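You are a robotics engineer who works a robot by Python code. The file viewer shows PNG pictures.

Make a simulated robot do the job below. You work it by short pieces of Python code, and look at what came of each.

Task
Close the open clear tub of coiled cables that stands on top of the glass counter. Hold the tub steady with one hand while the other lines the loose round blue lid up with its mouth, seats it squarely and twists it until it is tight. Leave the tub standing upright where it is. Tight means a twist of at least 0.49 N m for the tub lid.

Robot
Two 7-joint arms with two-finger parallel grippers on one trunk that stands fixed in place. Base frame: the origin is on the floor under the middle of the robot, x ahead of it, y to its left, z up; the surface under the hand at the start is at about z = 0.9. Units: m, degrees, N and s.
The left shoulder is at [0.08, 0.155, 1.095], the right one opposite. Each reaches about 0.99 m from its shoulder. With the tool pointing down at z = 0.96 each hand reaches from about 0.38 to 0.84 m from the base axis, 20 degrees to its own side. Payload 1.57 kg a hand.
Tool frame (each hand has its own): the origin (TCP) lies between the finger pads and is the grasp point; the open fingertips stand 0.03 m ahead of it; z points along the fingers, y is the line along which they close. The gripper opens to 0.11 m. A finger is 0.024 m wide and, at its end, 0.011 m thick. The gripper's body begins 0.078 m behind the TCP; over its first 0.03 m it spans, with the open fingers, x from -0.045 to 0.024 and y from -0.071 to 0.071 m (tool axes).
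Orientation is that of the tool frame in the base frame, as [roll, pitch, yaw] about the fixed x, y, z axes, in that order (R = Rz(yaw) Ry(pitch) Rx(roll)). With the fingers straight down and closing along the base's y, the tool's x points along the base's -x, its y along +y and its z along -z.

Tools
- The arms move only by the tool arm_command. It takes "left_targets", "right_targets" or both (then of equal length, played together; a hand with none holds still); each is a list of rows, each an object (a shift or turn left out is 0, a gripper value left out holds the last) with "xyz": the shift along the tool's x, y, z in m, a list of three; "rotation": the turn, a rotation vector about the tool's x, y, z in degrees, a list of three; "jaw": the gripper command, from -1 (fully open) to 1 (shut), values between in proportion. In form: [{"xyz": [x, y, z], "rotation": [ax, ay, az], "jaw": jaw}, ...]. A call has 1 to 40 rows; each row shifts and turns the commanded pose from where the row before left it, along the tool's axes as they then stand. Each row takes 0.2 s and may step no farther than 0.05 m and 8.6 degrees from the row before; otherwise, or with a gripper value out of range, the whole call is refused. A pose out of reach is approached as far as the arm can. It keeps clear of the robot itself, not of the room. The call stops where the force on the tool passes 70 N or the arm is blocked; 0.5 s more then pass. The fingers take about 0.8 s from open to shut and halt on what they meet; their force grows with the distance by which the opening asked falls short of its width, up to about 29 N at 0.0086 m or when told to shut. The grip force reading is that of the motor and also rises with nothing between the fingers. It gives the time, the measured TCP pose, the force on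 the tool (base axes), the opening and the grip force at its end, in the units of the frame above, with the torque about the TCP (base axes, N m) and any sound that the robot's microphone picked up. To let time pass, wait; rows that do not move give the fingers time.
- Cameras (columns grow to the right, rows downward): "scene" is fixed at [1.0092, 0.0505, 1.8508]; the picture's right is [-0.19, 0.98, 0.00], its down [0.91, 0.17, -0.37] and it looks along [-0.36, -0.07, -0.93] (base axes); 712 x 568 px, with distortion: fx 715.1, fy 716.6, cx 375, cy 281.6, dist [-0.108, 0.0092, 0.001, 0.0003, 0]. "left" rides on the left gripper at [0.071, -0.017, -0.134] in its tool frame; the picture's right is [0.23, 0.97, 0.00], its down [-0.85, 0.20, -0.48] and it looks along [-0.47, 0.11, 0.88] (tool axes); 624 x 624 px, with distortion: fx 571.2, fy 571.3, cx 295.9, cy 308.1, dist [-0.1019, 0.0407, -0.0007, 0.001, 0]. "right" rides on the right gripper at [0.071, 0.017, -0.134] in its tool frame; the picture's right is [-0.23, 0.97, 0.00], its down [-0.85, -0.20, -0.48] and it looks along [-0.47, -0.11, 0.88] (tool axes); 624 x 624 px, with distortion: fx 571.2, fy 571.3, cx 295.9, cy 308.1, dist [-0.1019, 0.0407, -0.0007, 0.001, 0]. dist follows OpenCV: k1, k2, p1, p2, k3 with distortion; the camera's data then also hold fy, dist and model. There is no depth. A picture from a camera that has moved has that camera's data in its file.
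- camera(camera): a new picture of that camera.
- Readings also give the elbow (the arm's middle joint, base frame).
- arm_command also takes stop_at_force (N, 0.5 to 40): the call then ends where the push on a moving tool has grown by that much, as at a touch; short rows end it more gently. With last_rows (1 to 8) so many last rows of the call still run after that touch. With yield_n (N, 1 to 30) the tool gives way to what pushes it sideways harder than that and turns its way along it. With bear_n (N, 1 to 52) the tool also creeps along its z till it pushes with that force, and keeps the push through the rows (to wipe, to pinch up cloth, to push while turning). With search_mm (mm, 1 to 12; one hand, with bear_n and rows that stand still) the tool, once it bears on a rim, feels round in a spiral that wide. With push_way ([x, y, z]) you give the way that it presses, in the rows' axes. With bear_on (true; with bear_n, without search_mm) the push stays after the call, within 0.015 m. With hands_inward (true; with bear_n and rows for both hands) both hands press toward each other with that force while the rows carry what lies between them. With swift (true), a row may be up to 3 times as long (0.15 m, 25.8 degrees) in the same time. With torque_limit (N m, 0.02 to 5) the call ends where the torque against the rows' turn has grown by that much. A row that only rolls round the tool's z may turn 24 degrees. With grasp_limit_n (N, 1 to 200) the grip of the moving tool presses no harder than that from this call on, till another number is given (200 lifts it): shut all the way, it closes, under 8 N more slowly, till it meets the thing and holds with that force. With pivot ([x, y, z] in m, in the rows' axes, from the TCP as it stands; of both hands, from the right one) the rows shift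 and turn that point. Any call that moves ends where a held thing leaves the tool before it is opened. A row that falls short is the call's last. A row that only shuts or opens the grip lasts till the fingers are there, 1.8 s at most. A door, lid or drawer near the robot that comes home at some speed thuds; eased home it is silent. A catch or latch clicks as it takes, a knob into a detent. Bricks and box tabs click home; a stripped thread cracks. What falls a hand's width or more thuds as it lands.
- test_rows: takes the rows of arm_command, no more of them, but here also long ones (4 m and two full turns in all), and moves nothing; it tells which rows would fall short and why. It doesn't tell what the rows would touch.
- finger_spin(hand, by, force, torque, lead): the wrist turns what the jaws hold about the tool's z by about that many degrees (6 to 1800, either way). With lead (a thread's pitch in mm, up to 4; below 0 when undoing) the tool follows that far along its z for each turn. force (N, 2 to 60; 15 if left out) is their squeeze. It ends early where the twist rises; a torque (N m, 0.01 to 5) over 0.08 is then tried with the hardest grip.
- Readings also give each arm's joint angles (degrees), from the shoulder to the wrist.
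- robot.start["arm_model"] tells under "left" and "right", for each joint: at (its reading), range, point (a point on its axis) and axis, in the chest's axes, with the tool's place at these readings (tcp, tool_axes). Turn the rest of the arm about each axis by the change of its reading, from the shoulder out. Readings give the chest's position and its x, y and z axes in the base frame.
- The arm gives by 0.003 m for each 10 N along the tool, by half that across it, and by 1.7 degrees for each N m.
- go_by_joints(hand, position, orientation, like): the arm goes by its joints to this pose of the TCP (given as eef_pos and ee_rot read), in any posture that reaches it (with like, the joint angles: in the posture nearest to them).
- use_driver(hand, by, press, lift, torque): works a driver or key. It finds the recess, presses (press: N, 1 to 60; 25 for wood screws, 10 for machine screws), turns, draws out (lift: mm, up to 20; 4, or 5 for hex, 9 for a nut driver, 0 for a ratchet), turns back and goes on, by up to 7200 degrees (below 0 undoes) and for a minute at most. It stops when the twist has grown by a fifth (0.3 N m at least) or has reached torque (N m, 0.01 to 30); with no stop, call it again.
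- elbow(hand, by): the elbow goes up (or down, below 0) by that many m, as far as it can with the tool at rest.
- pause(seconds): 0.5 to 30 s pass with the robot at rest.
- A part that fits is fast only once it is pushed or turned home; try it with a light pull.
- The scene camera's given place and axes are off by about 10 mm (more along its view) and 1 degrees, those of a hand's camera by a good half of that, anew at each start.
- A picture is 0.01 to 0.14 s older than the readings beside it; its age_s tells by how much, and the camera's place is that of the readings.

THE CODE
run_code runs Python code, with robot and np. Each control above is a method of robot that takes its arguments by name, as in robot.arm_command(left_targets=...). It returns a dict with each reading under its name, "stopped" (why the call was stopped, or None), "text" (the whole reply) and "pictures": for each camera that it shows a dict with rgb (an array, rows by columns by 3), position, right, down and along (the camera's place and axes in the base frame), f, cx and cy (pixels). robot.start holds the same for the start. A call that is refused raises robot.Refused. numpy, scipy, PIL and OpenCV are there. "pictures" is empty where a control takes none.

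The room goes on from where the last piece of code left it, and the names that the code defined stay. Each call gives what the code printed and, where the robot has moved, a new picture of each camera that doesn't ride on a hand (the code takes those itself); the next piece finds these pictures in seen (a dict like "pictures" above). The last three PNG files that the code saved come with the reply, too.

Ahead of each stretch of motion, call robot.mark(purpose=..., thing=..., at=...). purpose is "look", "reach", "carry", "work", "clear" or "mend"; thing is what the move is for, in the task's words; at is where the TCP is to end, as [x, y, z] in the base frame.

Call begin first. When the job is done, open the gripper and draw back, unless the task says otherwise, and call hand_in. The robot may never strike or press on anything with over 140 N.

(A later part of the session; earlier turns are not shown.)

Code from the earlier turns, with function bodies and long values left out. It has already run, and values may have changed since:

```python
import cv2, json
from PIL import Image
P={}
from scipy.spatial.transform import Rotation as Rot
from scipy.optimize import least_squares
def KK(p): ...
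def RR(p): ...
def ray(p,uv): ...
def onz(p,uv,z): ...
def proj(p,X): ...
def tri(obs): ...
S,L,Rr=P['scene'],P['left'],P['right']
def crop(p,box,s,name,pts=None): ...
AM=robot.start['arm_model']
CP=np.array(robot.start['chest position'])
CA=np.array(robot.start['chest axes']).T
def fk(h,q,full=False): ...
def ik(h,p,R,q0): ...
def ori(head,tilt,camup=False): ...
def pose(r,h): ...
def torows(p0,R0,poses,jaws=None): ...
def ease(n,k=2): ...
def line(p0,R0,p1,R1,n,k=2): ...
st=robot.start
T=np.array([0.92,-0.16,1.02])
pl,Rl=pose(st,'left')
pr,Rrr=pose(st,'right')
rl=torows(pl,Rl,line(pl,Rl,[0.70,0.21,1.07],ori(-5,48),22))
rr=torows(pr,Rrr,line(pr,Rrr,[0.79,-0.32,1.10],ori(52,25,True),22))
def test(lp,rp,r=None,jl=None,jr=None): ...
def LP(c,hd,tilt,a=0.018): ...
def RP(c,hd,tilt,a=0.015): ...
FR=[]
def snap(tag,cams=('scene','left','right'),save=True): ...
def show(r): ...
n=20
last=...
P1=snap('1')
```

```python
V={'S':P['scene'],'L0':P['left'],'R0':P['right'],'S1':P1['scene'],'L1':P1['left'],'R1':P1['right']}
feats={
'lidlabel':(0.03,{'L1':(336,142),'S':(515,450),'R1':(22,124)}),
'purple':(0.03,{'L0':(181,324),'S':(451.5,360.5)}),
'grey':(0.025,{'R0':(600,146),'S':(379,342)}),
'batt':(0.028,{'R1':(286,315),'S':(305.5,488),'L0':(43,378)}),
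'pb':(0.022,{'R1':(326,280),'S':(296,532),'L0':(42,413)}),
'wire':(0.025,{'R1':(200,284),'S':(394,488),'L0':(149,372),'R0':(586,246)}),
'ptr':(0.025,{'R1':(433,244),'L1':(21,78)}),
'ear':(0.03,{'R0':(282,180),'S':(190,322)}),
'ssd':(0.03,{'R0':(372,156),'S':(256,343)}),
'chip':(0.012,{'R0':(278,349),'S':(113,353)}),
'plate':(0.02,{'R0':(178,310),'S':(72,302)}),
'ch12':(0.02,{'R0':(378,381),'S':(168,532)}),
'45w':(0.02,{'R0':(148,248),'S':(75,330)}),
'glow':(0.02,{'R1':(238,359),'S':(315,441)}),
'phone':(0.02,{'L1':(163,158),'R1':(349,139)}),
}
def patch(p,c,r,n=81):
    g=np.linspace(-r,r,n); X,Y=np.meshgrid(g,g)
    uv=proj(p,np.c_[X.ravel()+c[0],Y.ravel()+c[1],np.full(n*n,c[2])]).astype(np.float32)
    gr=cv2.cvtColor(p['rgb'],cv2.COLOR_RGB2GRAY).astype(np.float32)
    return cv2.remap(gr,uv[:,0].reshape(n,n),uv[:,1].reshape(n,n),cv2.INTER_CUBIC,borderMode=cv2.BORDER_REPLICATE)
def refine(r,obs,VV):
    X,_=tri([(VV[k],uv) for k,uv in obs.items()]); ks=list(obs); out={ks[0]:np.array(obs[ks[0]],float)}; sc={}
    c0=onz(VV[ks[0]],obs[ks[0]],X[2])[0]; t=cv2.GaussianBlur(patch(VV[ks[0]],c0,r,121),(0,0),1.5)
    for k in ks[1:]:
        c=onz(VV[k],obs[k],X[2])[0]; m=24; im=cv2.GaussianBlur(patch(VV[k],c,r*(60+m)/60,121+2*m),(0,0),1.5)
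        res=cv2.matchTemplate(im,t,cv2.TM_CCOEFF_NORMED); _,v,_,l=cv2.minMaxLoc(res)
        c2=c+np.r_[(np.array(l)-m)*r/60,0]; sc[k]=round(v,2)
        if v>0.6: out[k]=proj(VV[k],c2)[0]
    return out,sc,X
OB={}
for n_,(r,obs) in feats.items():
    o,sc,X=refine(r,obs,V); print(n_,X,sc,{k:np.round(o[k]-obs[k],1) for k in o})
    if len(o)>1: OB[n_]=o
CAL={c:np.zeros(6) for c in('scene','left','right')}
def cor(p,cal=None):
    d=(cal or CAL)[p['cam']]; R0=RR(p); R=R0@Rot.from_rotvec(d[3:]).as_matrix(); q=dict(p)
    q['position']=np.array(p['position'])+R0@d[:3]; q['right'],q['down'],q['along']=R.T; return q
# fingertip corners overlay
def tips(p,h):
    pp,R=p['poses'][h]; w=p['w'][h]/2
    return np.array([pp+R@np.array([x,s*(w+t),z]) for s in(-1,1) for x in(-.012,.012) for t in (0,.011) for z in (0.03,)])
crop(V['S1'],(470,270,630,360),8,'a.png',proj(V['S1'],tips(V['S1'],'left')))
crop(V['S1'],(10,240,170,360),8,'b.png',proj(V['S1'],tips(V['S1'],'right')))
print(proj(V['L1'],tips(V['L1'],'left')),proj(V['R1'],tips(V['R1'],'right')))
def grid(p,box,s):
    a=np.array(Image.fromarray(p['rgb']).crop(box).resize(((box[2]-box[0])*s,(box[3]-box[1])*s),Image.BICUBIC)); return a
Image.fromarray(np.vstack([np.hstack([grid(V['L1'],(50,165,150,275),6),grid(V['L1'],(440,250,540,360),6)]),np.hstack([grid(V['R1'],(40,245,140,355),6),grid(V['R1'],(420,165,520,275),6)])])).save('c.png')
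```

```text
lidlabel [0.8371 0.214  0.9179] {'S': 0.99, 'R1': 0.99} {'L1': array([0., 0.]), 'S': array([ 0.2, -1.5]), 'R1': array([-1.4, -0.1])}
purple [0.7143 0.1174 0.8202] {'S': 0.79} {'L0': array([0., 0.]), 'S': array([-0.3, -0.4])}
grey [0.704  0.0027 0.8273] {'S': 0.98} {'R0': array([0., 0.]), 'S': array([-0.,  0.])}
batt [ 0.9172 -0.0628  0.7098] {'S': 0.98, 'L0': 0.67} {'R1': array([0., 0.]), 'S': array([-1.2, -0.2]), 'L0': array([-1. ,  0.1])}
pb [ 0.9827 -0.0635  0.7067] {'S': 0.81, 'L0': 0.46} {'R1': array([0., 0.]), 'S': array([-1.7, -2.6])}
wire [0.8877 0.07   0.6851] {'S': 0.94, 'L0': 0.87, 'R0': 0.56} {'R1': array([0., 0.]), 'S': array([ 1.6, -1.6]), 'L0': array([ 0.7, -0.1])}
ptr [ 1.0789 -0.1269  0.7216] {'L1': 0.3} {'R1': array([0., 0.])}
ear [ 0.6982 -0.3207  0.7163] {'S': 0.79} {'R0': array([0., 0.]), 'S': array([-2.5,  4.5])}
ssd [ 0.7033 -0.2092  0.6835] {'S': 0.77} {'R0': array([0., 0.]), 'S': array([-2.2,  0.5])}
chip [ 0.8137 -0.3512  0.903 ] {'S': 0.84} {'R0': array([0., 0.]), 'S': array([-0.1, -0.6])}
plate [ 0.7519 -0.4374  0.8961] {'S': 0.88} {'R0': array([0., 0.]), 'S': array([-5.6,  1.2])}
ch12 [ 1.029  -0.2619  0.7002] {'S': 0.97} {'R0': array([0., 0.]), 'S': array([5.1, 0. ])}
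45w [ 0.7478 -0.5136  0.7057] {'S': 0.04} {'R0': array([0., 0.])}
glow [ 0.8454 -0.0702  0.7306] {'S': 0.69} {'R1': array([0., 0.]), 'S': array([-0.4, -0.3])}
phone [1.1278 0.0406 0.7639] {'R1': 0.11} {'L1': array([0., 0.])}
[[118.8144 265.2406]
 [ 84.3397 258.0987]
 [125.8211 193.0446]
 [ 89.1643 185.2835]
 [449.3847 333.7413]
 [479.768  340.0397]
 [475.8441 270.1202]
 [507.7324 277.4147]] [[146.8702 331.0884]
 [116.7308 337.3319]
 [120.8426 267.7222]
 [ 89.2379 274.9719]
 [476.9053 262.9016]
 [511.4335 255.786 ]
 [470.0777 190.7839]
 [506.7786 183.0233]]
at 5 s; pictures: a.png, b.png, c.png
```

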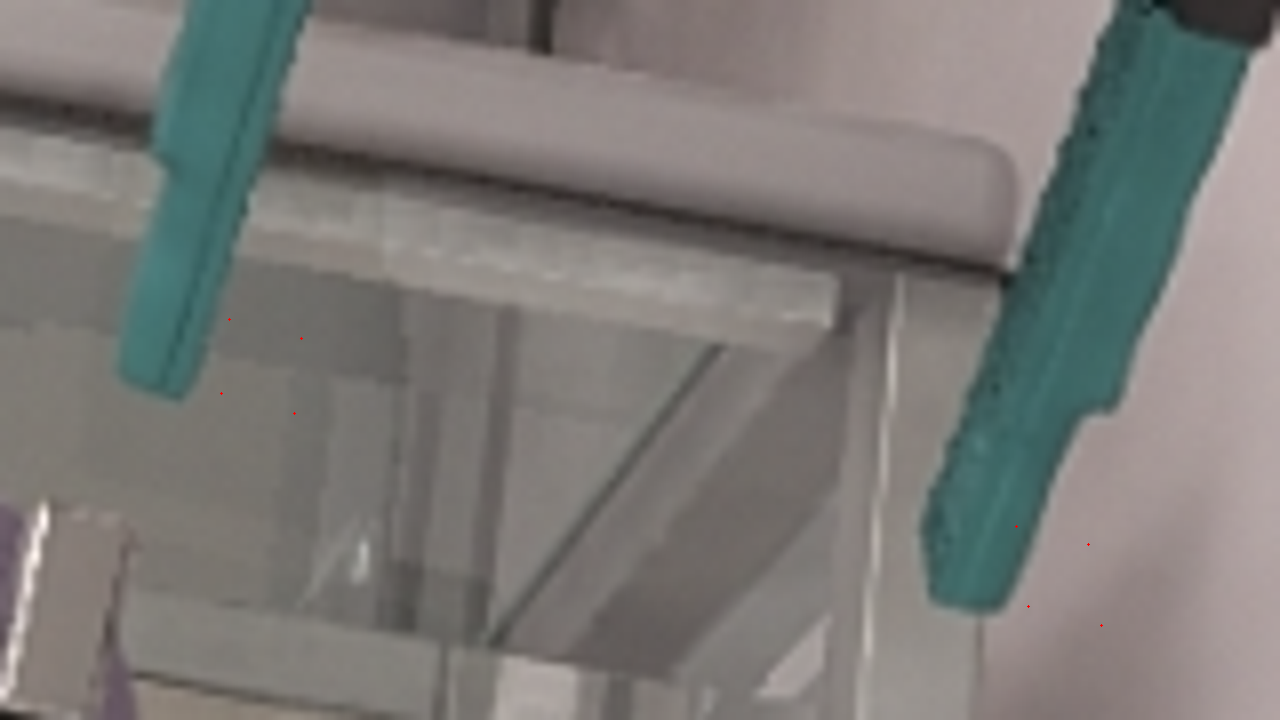

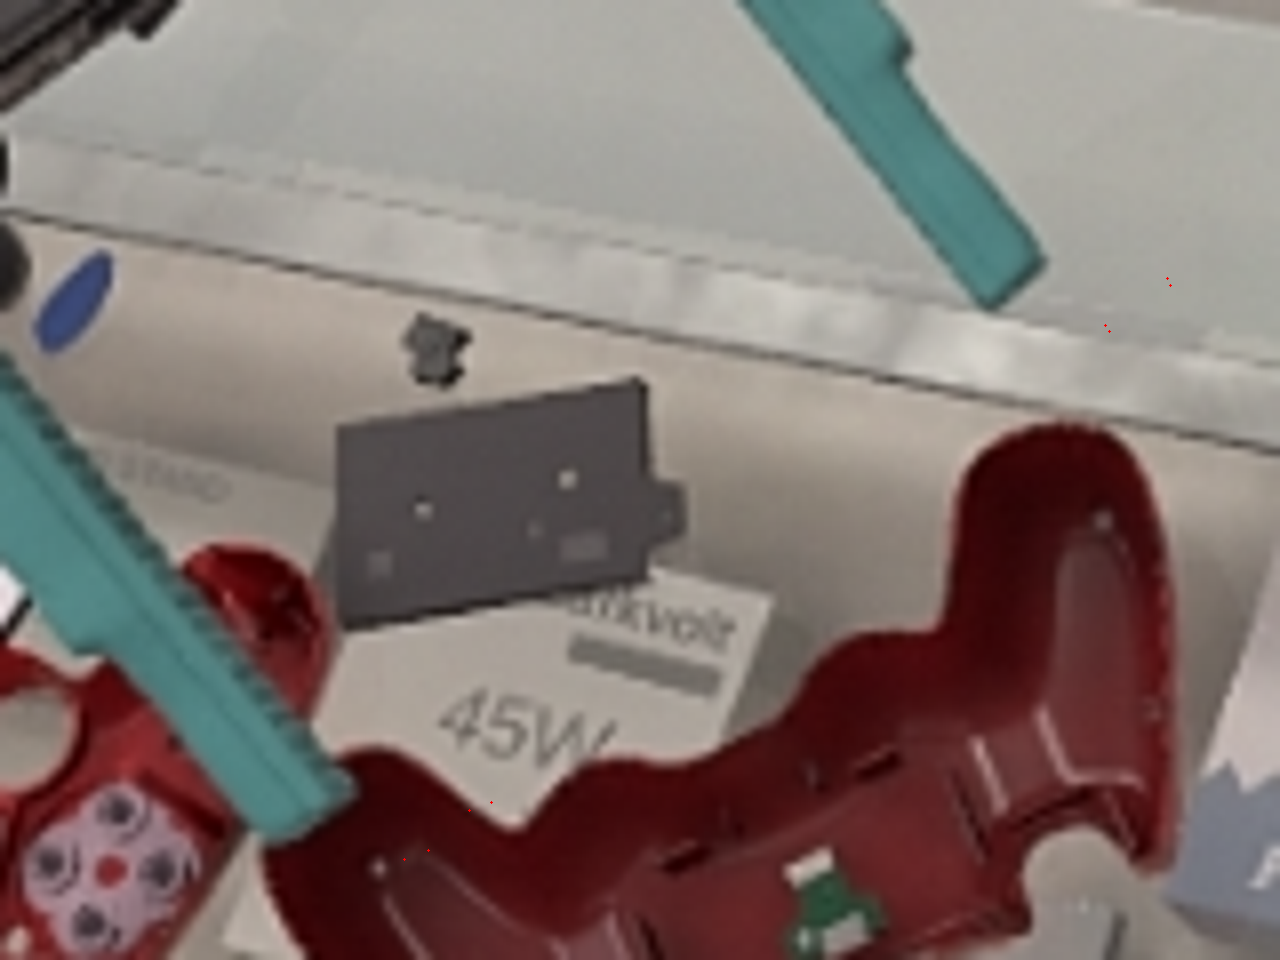

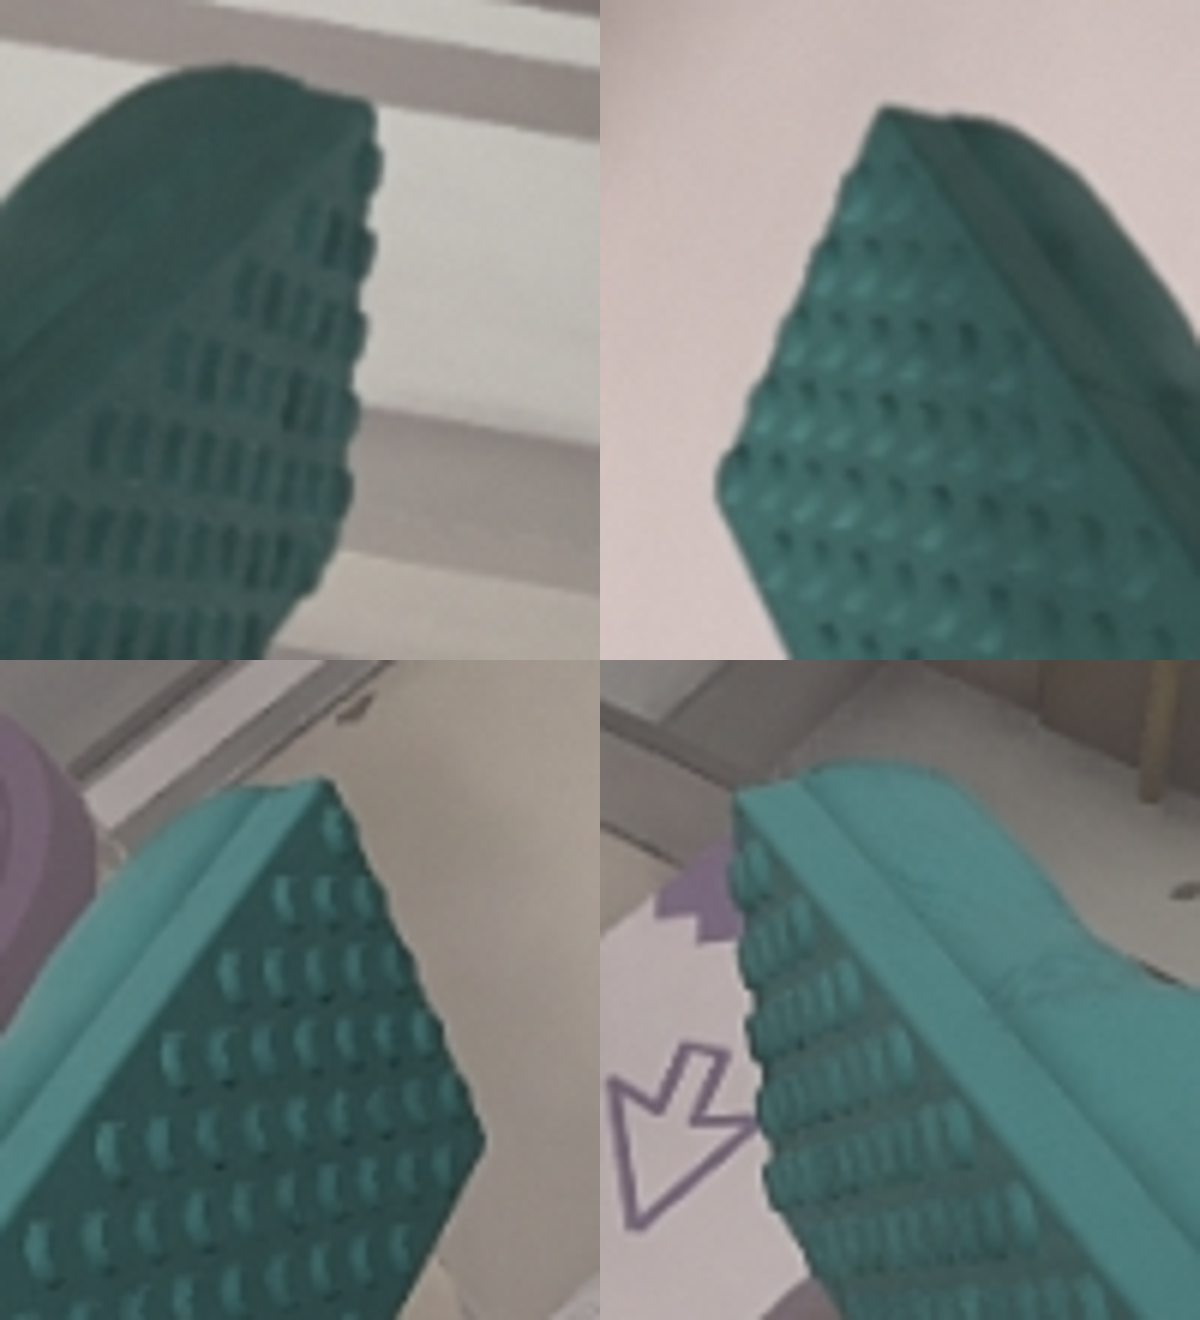

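```python
TIP=[('L1','left',-1,1,(111.7,181.5),1),('L1','left',-1,-1,(105.3,257),2.5),('L1','left',1,1,(486.8,267),1),('L1','left',1,-1,(459.2,332.3),1),
('R1','right',-1,1,(94.2,264.2),1),('R1','right',-1,-1,(120.3,324.8),1),('R1','right',1,1,(442.2,186.7),1),('R1','right',1,-1,(448.7,257.8),2.5),
('S1','left',-1,-1,(492.4,319.7),.7),('S1','left',1,-1,(585.8,344.1),.7),('S1','left',1,1,(584.8,334.5),1),('S1','right',-1,1,(133.5,278.3),.7),('S1','right',1,-1,(53.9,339.1),.7)]
def BA():
    names=list(OB); X0=[tri([(cor(V[k]),uv) for k,uv in OB[n].items()])[0] for n in names]
    def f(x,verb=False):
        cal={'scene':x[:6],'left':x[6:12],'right':x[12:18]}; g=x[18:21]; X=x[21:].reshape(-1,3)
        C={k:cor(v,cal) for k,v in V.items()}; r=[]
        for n,Xi in zip(names,X):
            e=[(proj(C[k],Xi)[0]-uv) for k,uv in OB[n].items()]; r+=[v/0.7 for v in e]
            if verb: print(n,Xi,np.round(np.ravel(e),1))
        for k,h,sy,sx,uv,sg in TIP:
            pp,R=V[k]['poses'][h]; e=proj(C[k],pp+R@np.array([sx*(.012+g[0]),sy*(V[k]['w'][h]/2+g[1]),.03+g[2]]))[0]-uv; r.append(e/sg)
            if verb: print(k,h,sy,sx,np.round(e,1))
        s=np.array([.01,.01,.02,.017,.017,.017])
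        r+=[x[:6]/s,x[6:12]/s/.6,x[12:18]/s/.6,(g-[0,.0005,0])/.0007]
        return np.concatenate(r)
    s=least_squares(f,np.r_[CAL['scene'],CAL['left'],CAL['right'],0,0,0,np.ravel(X0)],loss='soft_l1',f_scale=1.5,x_scale=.01)
    f(s.x,True); x=s.x; CAL.update({'scene':x[:6],'left':x[6:12],'right':x[12:18]}); print(CAL,x[18:21])
    print('sd',np.sqrt(np.diag(np.linalg.inv(s.jac.T@s.jac)))[:21])
BA()
C={k:cor(v) for k,v in V.items()}
feats['pb'][1]['L1']=(58,4)
for n_,(r,obs) in feats.items():
    obs={k:OB.get(n_,{}).get(k,v) for k,v in obs.items()}
    o,sc,X=refine(r,obs,C); print(n_,X,sc)
    if len(o)>1: OB[n_]=o
BA()
C={k:cor(v) for k,v in V.items()}
crop(V['R1'],(150,5,380,295),5,'a.png'); crop(V['L1'],(235,40,450,205),6,'b.png')
Image.fromarray(np.vstack([grid(V['S'],(55,50,215,120),8),grid(V['S'],(490,65,650,135),8)])).save('c.png')
```

```text
lidlabel [0.84   0.2206 0.9156] [ 0.1  0.  -0.2 -0.2  0.1 -0.1]
purple [0.7133 0.1281 0.8285] [ 0.  0. -0. -0.]
grey [0.7056 0.0189 0.8286] [-0.1  0.1  0.2 -0.1]
batt [ 0.9221 -0.0572  0.6999] [ 0.   0.1  0.2  0.1 -0.1  0. ]
pb [ 0.9862 -0.0594  0.7006] [-0.  0. -0.  0.]
wire [0.8916 0.0825 0.6796] [ 0.  -0.  -0.  -0.1  0.1  0. ]
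ear [ 0.7039 -0.3064  0.7067] [ 0.3 -0.2 -0.5  0.1]
ssd [ 0.7055 -0.1935  0.6849] [ 0.1 -0.1 -0.1  0. ]
chip [ 0.8129 -0.3342  0.909 ] [ 0.2 -0.1 -0.3 -0. ]
plate [ 0.7535 -0.4213  0.8988] [-0.8  0.4  4.   0.1]
ch12 [ 1.0265 -0.2404  0.7062] [ 0. -0. -0.  0.]
glow [ 0.8474 -0.0568  0.6997] [ 0. -0.  0. -0.]
L1 left -1 1 [-0.   0.3]
L1 left -1 -1 [-0.3 -0.3]
L1 left 1 1 [ 0.3 -0.1]
L1 left 1 -1 [-0.3 -0.2]
R1 right -1 1 [ 0.  -0.1]
R1 right -1 -1 [0.2 0.3]
R1 right 1 1 [-0.3 -0. ]
R1 right 1 -1 [ 1.2 -1.5]
S1 left -1 -1 [ 0.2 -0. ]
S1 left 1 -1 [0.2 0.2]
S1 left 1 1 [-0.2  0. ]
S1 right -1 1 [-0.4 -0.3]
S1 right 1 -1 [-0.   0.2]
{'scene': array([ 0.0013, -0.0007,  0.0045, -0.0027,  0.0169, -0.0012]), 'left': array([ 0.0004,  0.0004,  0.0091, -0.0042,  0.0002, -0.0053]), 'right': array([ 0.0076,  0.0014, -0.003 , -0.0023,  0.0061,  0.0004])} [-0.0003  0.001   0.0001]
sd [0.0043 0.004  0.0016 0.0048 0.0046 0.0015 0.0007 0.0008 0.0013 0.0035
 0.0035 0.0028 0.0005 0.0006 0.0014 0.0029 0.0021 0.0024 0.0002 0.0003
 0.0007]
lidlabel [0.8401 0.2207 0.9156] {'S': 0.99, 'R1': 0.99}
purple [0.7134 0.1281 0.8285] {'S': 0.78}
grey [0.7057 0.0188 0.8286] {'S': 0.99}
batt [ 0.9221 -0.0573  0.7   ] {'S': 0.98, 'L0': 0.68}
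pb [ 0.9863 -0.0589  0.7004] {'S': 0.81, 'L0': 0.46, 'L1': 0.38}
wire [0.8923 0.0809 0.6778] {'S': 0.94, 'L0': 0.87, 'R0': 0.59}
ptr [ 1.0931 -0.1321  0.7149] {'L1': 0.31}
ear [ 0.7038 -0.3062  0.7065] {'S': 0.8}
ssd [ 0.7055 -0.1935  0.6847] {'S': 0.75}
chip [ 0.8129 -0.3341  0.9089] {'S': 0.84}
plate [ 0.7543 -0.4235  0.8991] {'S': 0.89}
ch12 [ 1.0265 -0.2405  0.7061] {'S': 0.97}
45w [ 0.7479 -0.4918  0.7134] {'S': 0.03}
glow [ 0.8474 -0.0569  0.6998] {'S': 0.71}
phone [1.1424 0.038  0.7573] {'R1': 0.11}
lidlabel [0.84   0.2205 0.9157] [ 0.1  0.  -0.2 -0.2  0.1 -0.1]
purple [0.7133 0.1281 0.8286] [ 0.  0. -0. -0.]
grey [0.7055 0.0189 0.8286] [-0.1  0.1  0.2 -0.1]
batt [ 0.9221 -0.0572  0.7   ] [-0.   0.1  0.2  0.1 -0.2 -0. ]
pb [ 0.9862 -0.0595  0.7008] [-0.1  0.  -0.   0. ]
wire [0.8915 0.0823 0.6799] [ 0.  -0.  -0.1 -0.1  0.1  0. ]
ear [ 0.7036 -0.3063  0.7076] [ 0.3 -0.2 -0.6  0.1]
ssd [ 0.7054 -0.1935  0.6849] [ 0.1 -0.1 -0.1  0. ]
chip [ 0.8127 -0.3341  0.9092] [ 0.2 -0.1 -0.3 -0. ]
plate [ 0.7536 -0.4213  0.8988] [-0.8  0.4  5.   0.1]
ch12 [ 1.0265 -0.2403  0.706 ] [ 0.1 -0.  -0.1  0. ]
glow [ 0.8473 -0.0572  0.7003] [ 0.1 -0.   0.  -0.1]
L1 left -1 1 [-0.   0.3]
L1 left -1 -1 [-0.3 -0.3]
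L1 left 1 1 [ 0.3 -0.1]
L1 left 1 -1 [-0.3 -0.2]
R1 right -1 1 [ 0.  -0.1]
R1 right -1 -1 [0.2 0.3]
R1 right 1 1 [-0.2  0. ]
R1 right 1 -1 [ 1.3 -1.4]
S1 left -1 -1 [ 0.2 -0. ]
S1 left 1 -1 [0.2 0.2]
S1 left 1 1 [-0.3  0. ]
S1 right -1 1 [-0.4 -0.3]
S1 right 1 -1 [-0.   0.2]
{'scene': array([ 0.0014, -0.0004,  0.0044, -0.0025,  0.0167, -0.0011]), 'left': array([ 0.0004,  0.0004,  0.0091, -0.0043,  0.0001, -0.0053]), 'right': array([ 0.0076,  0.0014, -0.003 , -0.0022,  0.0062,  0.0002])} [-0.0003  0.001   0.0001]
sd [0.0043 0.004  0.0016 0.0048 0.0046 0.0015 0.0007 0.0008 0.0013 0.0035
 0.0035 0.0028 0.0005 0.0006 0.0014 0.0029 0.0021 0.0024 0.0002 0.0003
 0.0007]
at 5 s; pictures: a.png, b.png, c.png
```

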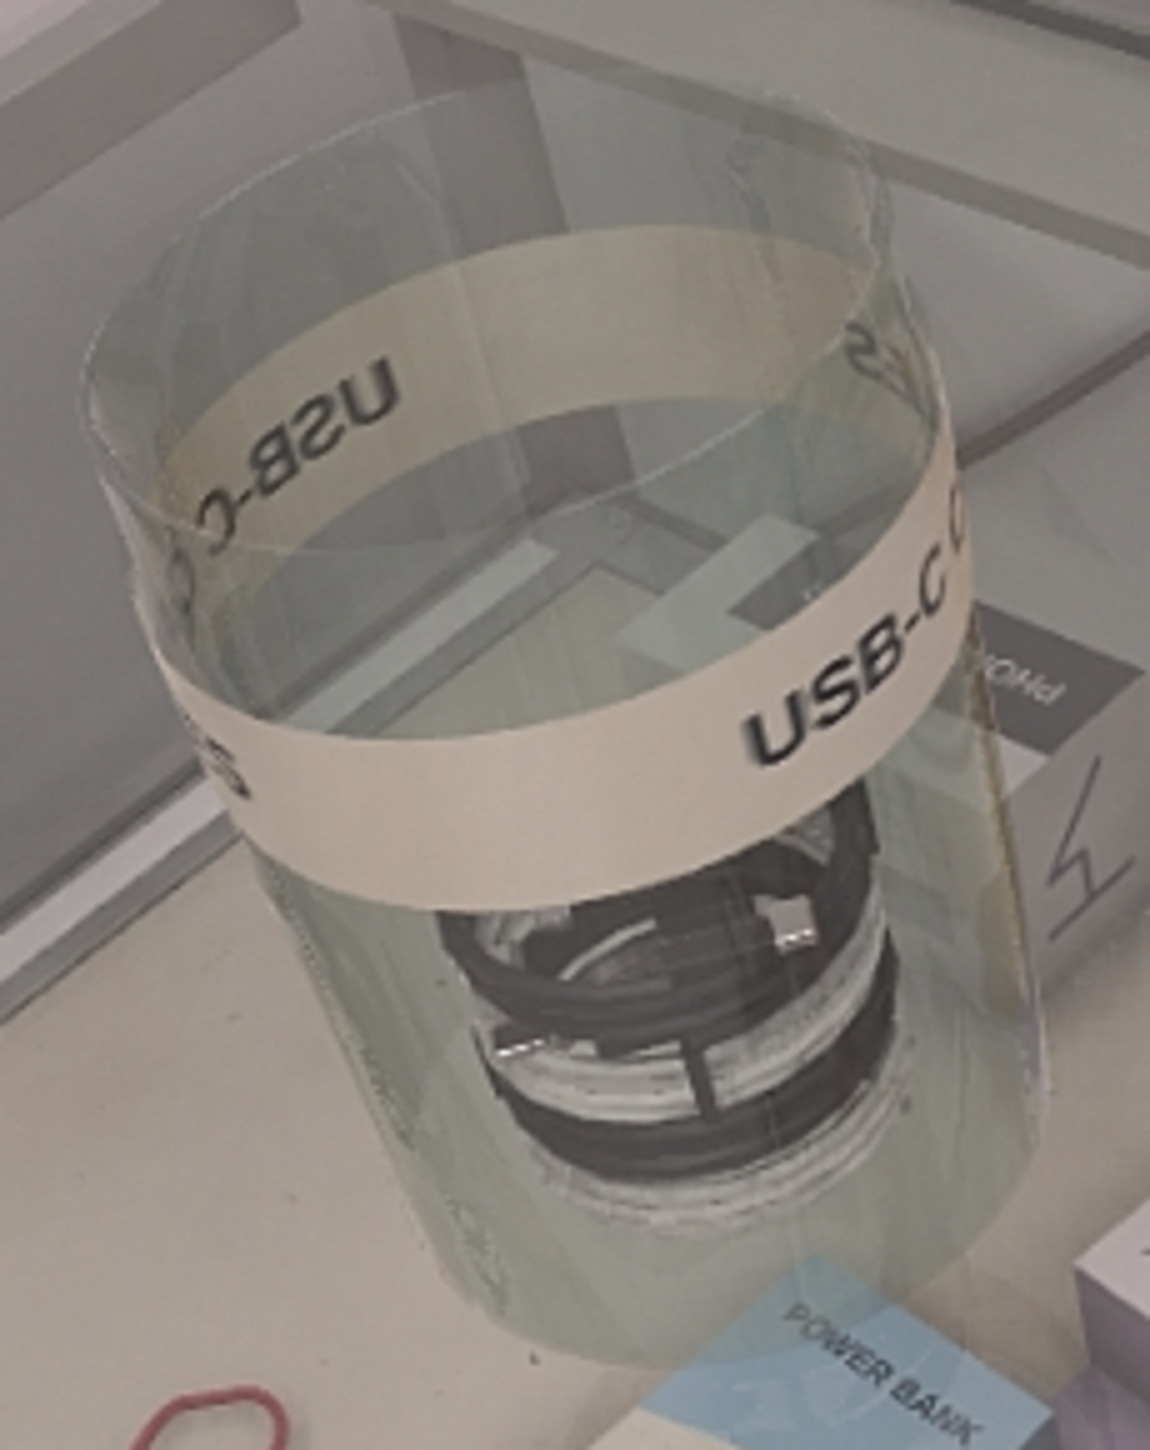

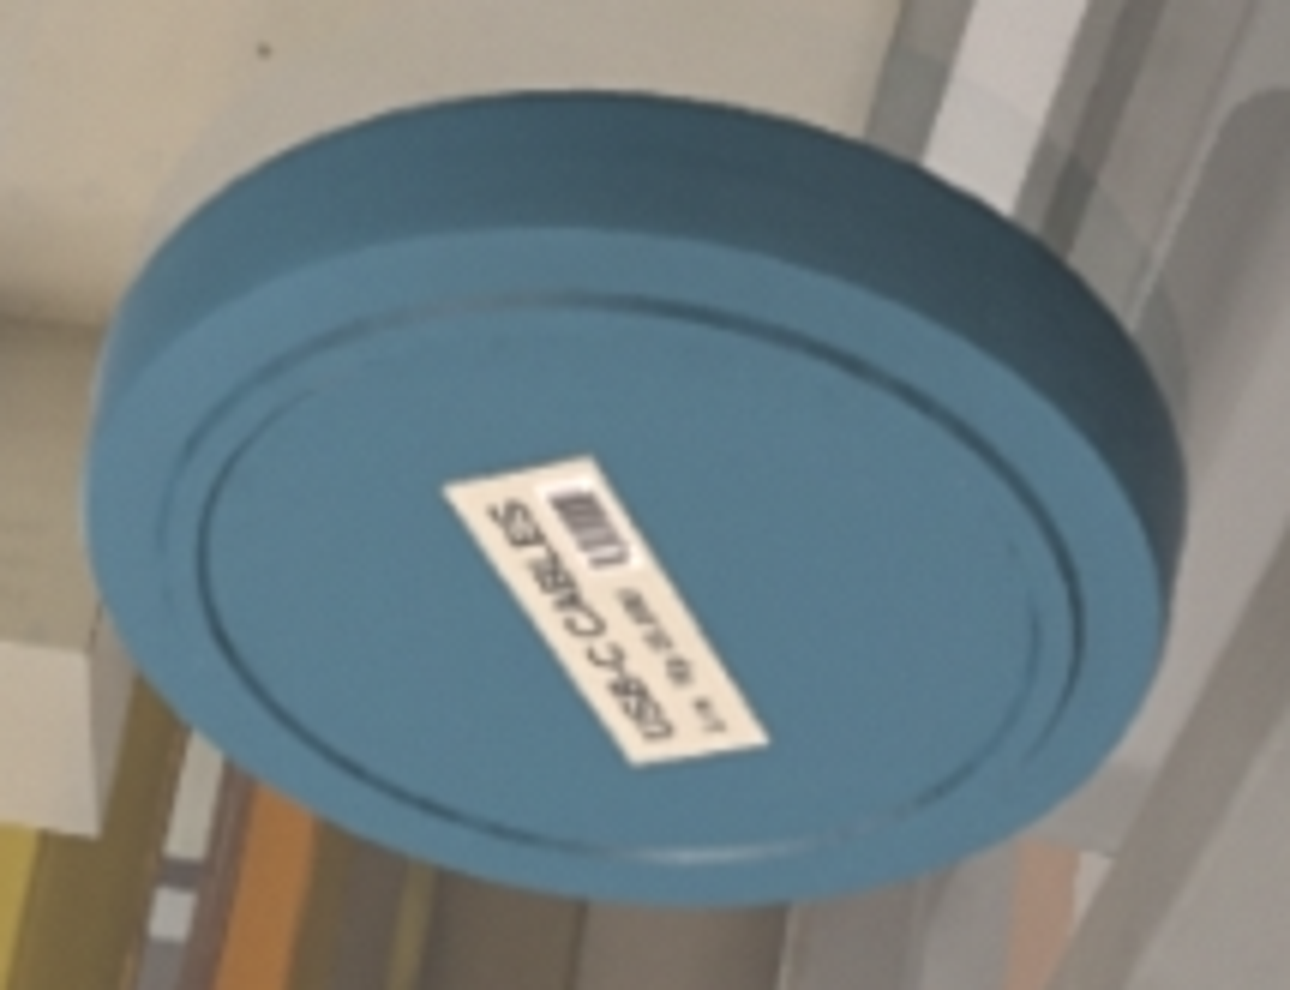

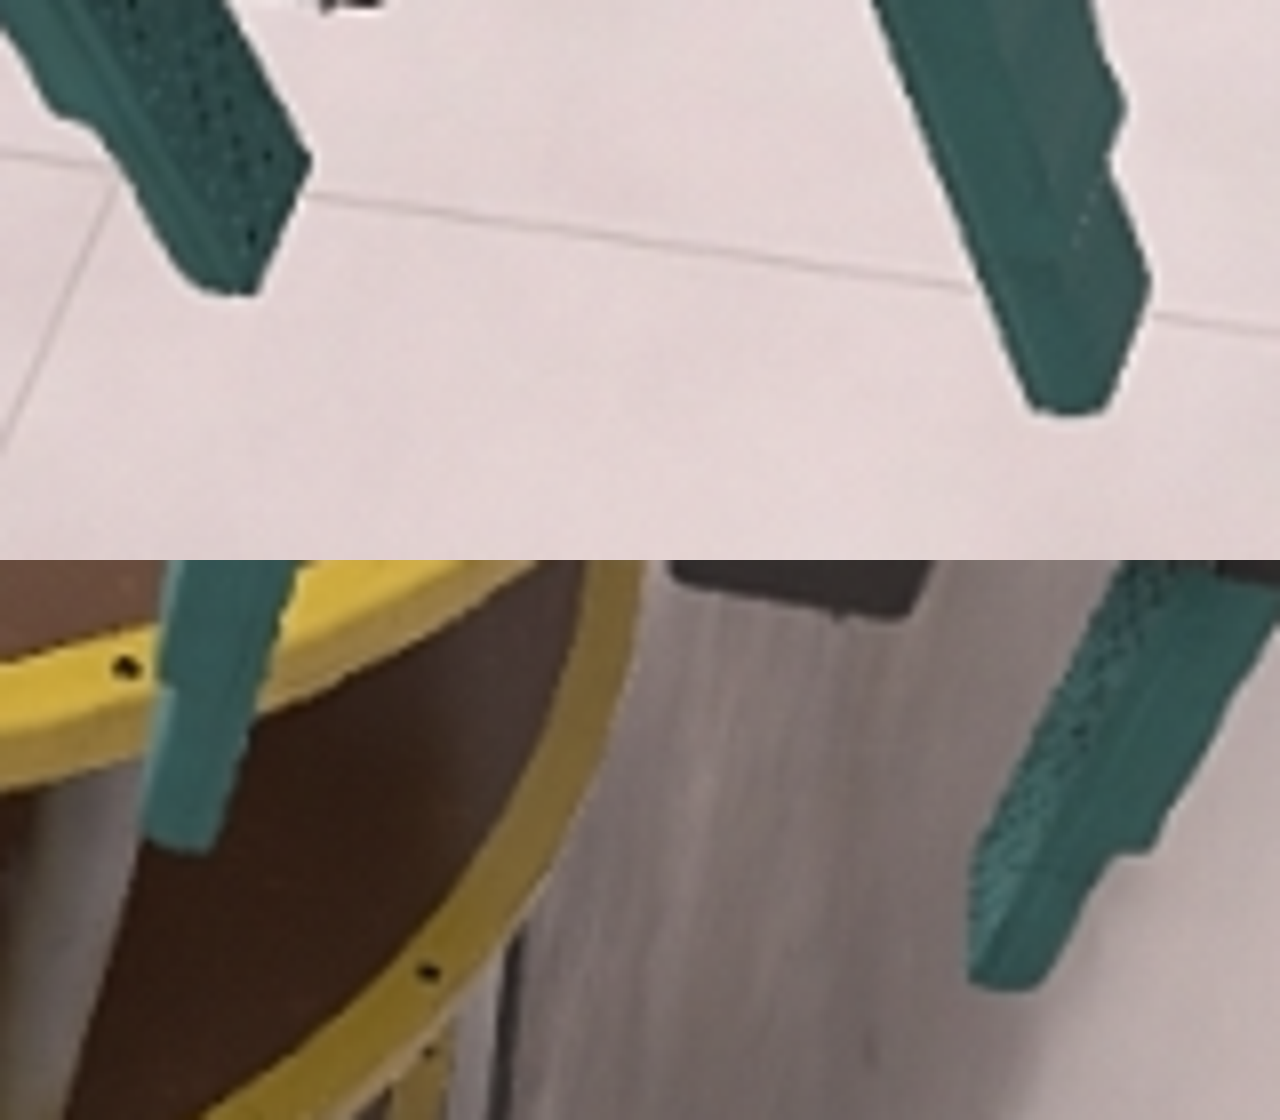

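```python
TIP+=[('S','right',-1,1,(93.5,69.5),.7),('S','right',-1,-1,(86.4,86.5),.7),('S','right',1,-1,(183.6,100.8),.7),('S','left',-1,-1,(515.8,101.4),.7),('S','left',1,-1,(610.8,117),.7)]
OB.pop('plate')
import io,contextlib
b=io.StringIO()
with contextlib.redirect_stdout(b): BA()
print('\n'.join(b.getvalue().split('\n')[-12:]))
C={k:cor(v) for k,v in V.items()}
def U(pts,o,s): return np.array(pts)/s+np.array(o)-.5
def circ(c,r,z,n=360):
    a=np.linspace(0,2*np.pi,n,endpoint=False); return np.c_[c[0]+r*np.cos(a),c[1]+r*np.sin(a),np.full(n,z)]
def cdist(p,X,uv):
    q=proj(p,X); out=[]
    for u in uv:
        i=np.argmin(((q-u)**2).sum(1)); t=q[(i+1)%len(q)]-q[i-1]; t/=np.linalg.norm(t); d=u-q[i]; out.append(d[0]*t[1]-d[1]*t[0])
    return np.array(out)
mR=U([(84,385),(110,310),(200,215),(310,150),(440,97),(790,98),(860,150),(888,215),(160,505),(250,545),(430,545),(600,497),(720,437),(830,345)],(150,5),5)
btR=U([(200,425),(330,330),(470,260),(650,225),(780,240),(200,695),(290,730),(420,741),(560,722),(700,670),(820,590),(900,510)],(150,5),5)
bbR=U([(300,885),(400,908),(500,910),(650,885),(780,828),(900,735),(350,512),(450,440),(600,400),(720,396),(850,415)],(150,5),5)
baR=U([(500,1330),(600,1365),(700,1368),(800,1350),(900,1305),(990,1230),(1040,1140)],(150,5),5)
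mS=U([(520,105),(400,125),(300,190),(200,300),(157,420),(165,560),(230,710),(380,820),(700,160),(800,260)],(150,385),8)
baS=U([(995,580),(950,760),(850,865),(680,918)],(150,385),8)
def ft(x):
    c=x[:2]
    return np.r_[cdist(C['R1'],circ(c,x[2],x[3]),mR),cdist(C['R1'],circ(c,x[4],x[5]),btR),cdist(C['R1'],circ(c,x[4],x[6]),bbR),cdist(C['R1'],circ(c,x[7],x[8]),baR),cdist(C['S'],circ(c,x[2],x[3]),mS),cdist(C['S'],circ(c,x[7],x[8]),baS)]
s=least_squares(ft,[.925,-.14,.05,1.03,.052,1.0,.98,.05,.9],x_scale=.01,loss='soft_l1'); TUB=s.x; print('tub cx cy rmouth zmouth rband ztop zbot rbase zbase',s.x,np.round(s.fun,1))
lb=U([(130,285),(250,175),(400,113),(590,90),(800,125),(1000,215),(1130,335),(1182,450)],(235,40),6)
lt=U([(130,400),(300,278),(560,227),(800,272),(1000,375),(1130,510),(90,560),(140,675),(300,808),(500,885),(700,908),(900,875),(1060,790),(1150,680)],(235,40),6)
ltS=U([(440,118),(300,152),(600,170),(720,290),(770,450),(735,600),(650,710)],(460,395),8)
lbS=U([(108,450),(150,610),(270,738),(440,787)],(460,395),8)
def fl(x):
    c=x[:2]; return np.r_[cdist(C['L1'],circ(c,x[2],x[3]),lt),cdist(C['L1'],circ(c,x[4],x[5]),lb),cdist(C['S'],circ(c,x[2],x[3]),ltS),cdist(C['S'],circ(c,x[4],x[5]),lbS)]
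s=least_squares(fl,[.84,.22,.052,.917,.053,.9],x_scale=.01,loss='soft_l1'); LID=s.x; print('lid',s.x,np.round(s.fun,1))
print('shell',tri([(C['S'],(145,293)),(C['R0'],(281,268))]),tri([(C['S'],(155,349)),(C['R0'],(337,335))]),tri([(C['S'],(78,386)),(C['R0'],(262,410))]))
print('usb',tri([(C['S'],(474,333)),(C['L0'],(195,345))]),tri([(C['S'],(481.5,361)),(C['L0'],(201,396))]),tri([(C['S'],(477,377)),(C['L0'],(193,414))]))
```

```text
S1 right -1 1 [-0.2 -0.3]
S1 right 1 -1 [ 0.5 -0.1]
S right -1 1 [-0.1 -0.2]
S right -1 -1 [-0.3 -0. ]
S right 1 -1 [0.1 0. ]
S left -1 -1 [-0.4 -0.4]
S left 1 -1 [-1.   0.5]
{'scene': array([ 0.0034,  0.0012,  0.0043, -0.0001,  0.014 , -0.0017]), 'left': array([ 0.0009,  0.0005,  0.0095, -0.004 , -0.0027, -0.0063]), 'right': array([ 0.0078,  0.0016, -0.0025, -0.0018,  0.0053,  0.0001])} [-0.0003  0.0008 -0.0002]
sd [0.0032 0.0031 0.001  0.0036 0.0035 0.001  0.0006 0.0007 0.001  0.0033
 0.0029 0.0027 0.0005 0.0006 0.0011 0.0027 0.0019 0.0023 0.0001 0.0003
 0.0006]

tub cx cy rmouth zmouth rband ztop zbot rbase zbase [ 0.9177 -0.1356  0.0495  1.0457  0.0527  1.0213  0.9948  0.0516  0.9013] [ 0.1 -0.6 -0.5  0.1 -0.3  0.4  0.7 -0.1  2.  -0.1 -0.6 -0.2 -0.2  0.1
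  0.6  1.9  0.2 -0.5  0.3 -0.4  0.   0.1 -0.1  0.3  1.4  1.  -2.  -0.6
 -0.1 -0.4  0.1  0.3  1.2 -1.6 -0.8  0.1 -1.1 -0.4 -0.1  0.3  0.   0.
 -0.1  0.1  0.1 -0.4  0.4 -0.3 -0.4  0.3 -0.9 -2.2  1.   1.2  0.5 -0.2
 -0.2  0.1]
lid [0.8408 0.2205 0.0518 0.9154 0.0536 0.9017] [ 0.4  0.5 -1.   0.1  0.8 -0.1 -0.2 -0.4 -0.1 -0.1  0.1  1.3  2.   0.
 -0.1  0.5  0.1 -0.5  0.1  0.1 -0.1  0.  -0.7  0.1 -0.3 -0.6 -1.  -0.4
 -0.8  0.3 -0.1 -0.3 -0.1]
shell (array([ 0.7238, -0.3108,  0.92  ]), [array([ 0.9, -0. ]), array([-1.2,  0.8])]) (array([ 0.8003, -0.2735,  0.9248]), [array([-0.4,  0.1]), array([ 0.4, -0.3])]) (array([ 0.8698, -0.3633,  0.925 ]), [array([-1.8, -0.1]), array([ 1.9, -1.2])])
usb (array([0.6884, 0.1481, 0.898 ]), [array([0.2, 0.1]), array([-0.4, -0.1])]) (array([0.7305, 0.1619, 0.9123]), [array([0.2, 0.1]), array([-0.2, -0.1])]) (array([0.7533, 0.1584, 0.9114]), [array([-0.2, -0.1]), array([0.4, 0.1])])
at 5 s; pictures: none, as the robot has not moved
```

```python
def hv(h): h=np.radians(h); return np.array([np.cos(h),np.sin(h),0.])
def LG(c,z,hd,tilt=36,a=0.0142): return (np.r_[c[:2],z]-a*hv(hd),ori(hd,tilt))
def RG(c,z=0.956,hd=52,tilt=12,a=0.01): return (np.r_[c[:2],z]-a*hv(hd),ori(hd,tilt,True))
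gl=LG(LID,0.929,-5); gr=RG(TUB)
prl=(gl[0]-0.045*gl[1][:,2],gl[1]); prr=(gr[0]-0.055*gr[1][:,2],gr[1])
print(prl[0],prr[0],test([prl,gl],[prr,gr],last))
n=10
robot.mark(purpose='reach',thing='round blue lid (left hand) and clear tub of coiled cables (right hand)',at=[float(v) for v in prl[0]])
last=robot.arm_command(left_targets=torows(*pose(last,'left'),line(*pose(last,'left'),*prl,n)),right_targets=torows(*pose(last,'right'),line(*pose(last,'right'),*prr,n)))
show(last)
P2=snap('2')
```

```text
[0.7903 0.2249 0.9555] [ 0.8785 -0.1859  0.9674] every row is in reach
time_s: 7.6
left_eef_pos: [0.7923, 0.2255, 0.9541]
left_ee_rot: [-179.4, 53.9, 175.1]
left_ft_force: [0.6, 0.5, 0.6]
left_ft_torque: [0.04, 0.0, 0.02]
left_gripper_width: 0.1099
left_grasp_force: 0.1
left_joint angles: [17.5, 40.4, 10.6, 103.4, -8.7, -16.6, -13.0]
left_elbow: [0.3514, 0.2771, 1.3543]
right_eef_pos: [0.8766, -0.1857, 0.9669]
right_ee_rot: [-179.0, -78.1, 51.4]
right_ft_force: [0.5, -0.5, 0.2]
right_ft_torque: [0.02, 0.02, -0.02]
right_gripper_width: 0.1101
right_grasp_force: 0.0
right_joint angles: [24.2, 67.0, 10.8, 56.9, 74.9, 58.4, 56.4]
right_elbow: [0.4274, -0.3218, 1.1926]
left joints allow a turn about the tool's z of: [290.0, -330.0]
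right joints allow a turn about the tool's z of: [110.0, -280.0]
chest position: [0.0843, -0.0002, 1.0947]
chest axes: [[1.0, 0.0, -0.0042], [0.0, 1.0, 0.0002], [0.0042, -0.0002, 1.0]]
at 8 s; pictures: scene, scene.png, left.png, right.png
```

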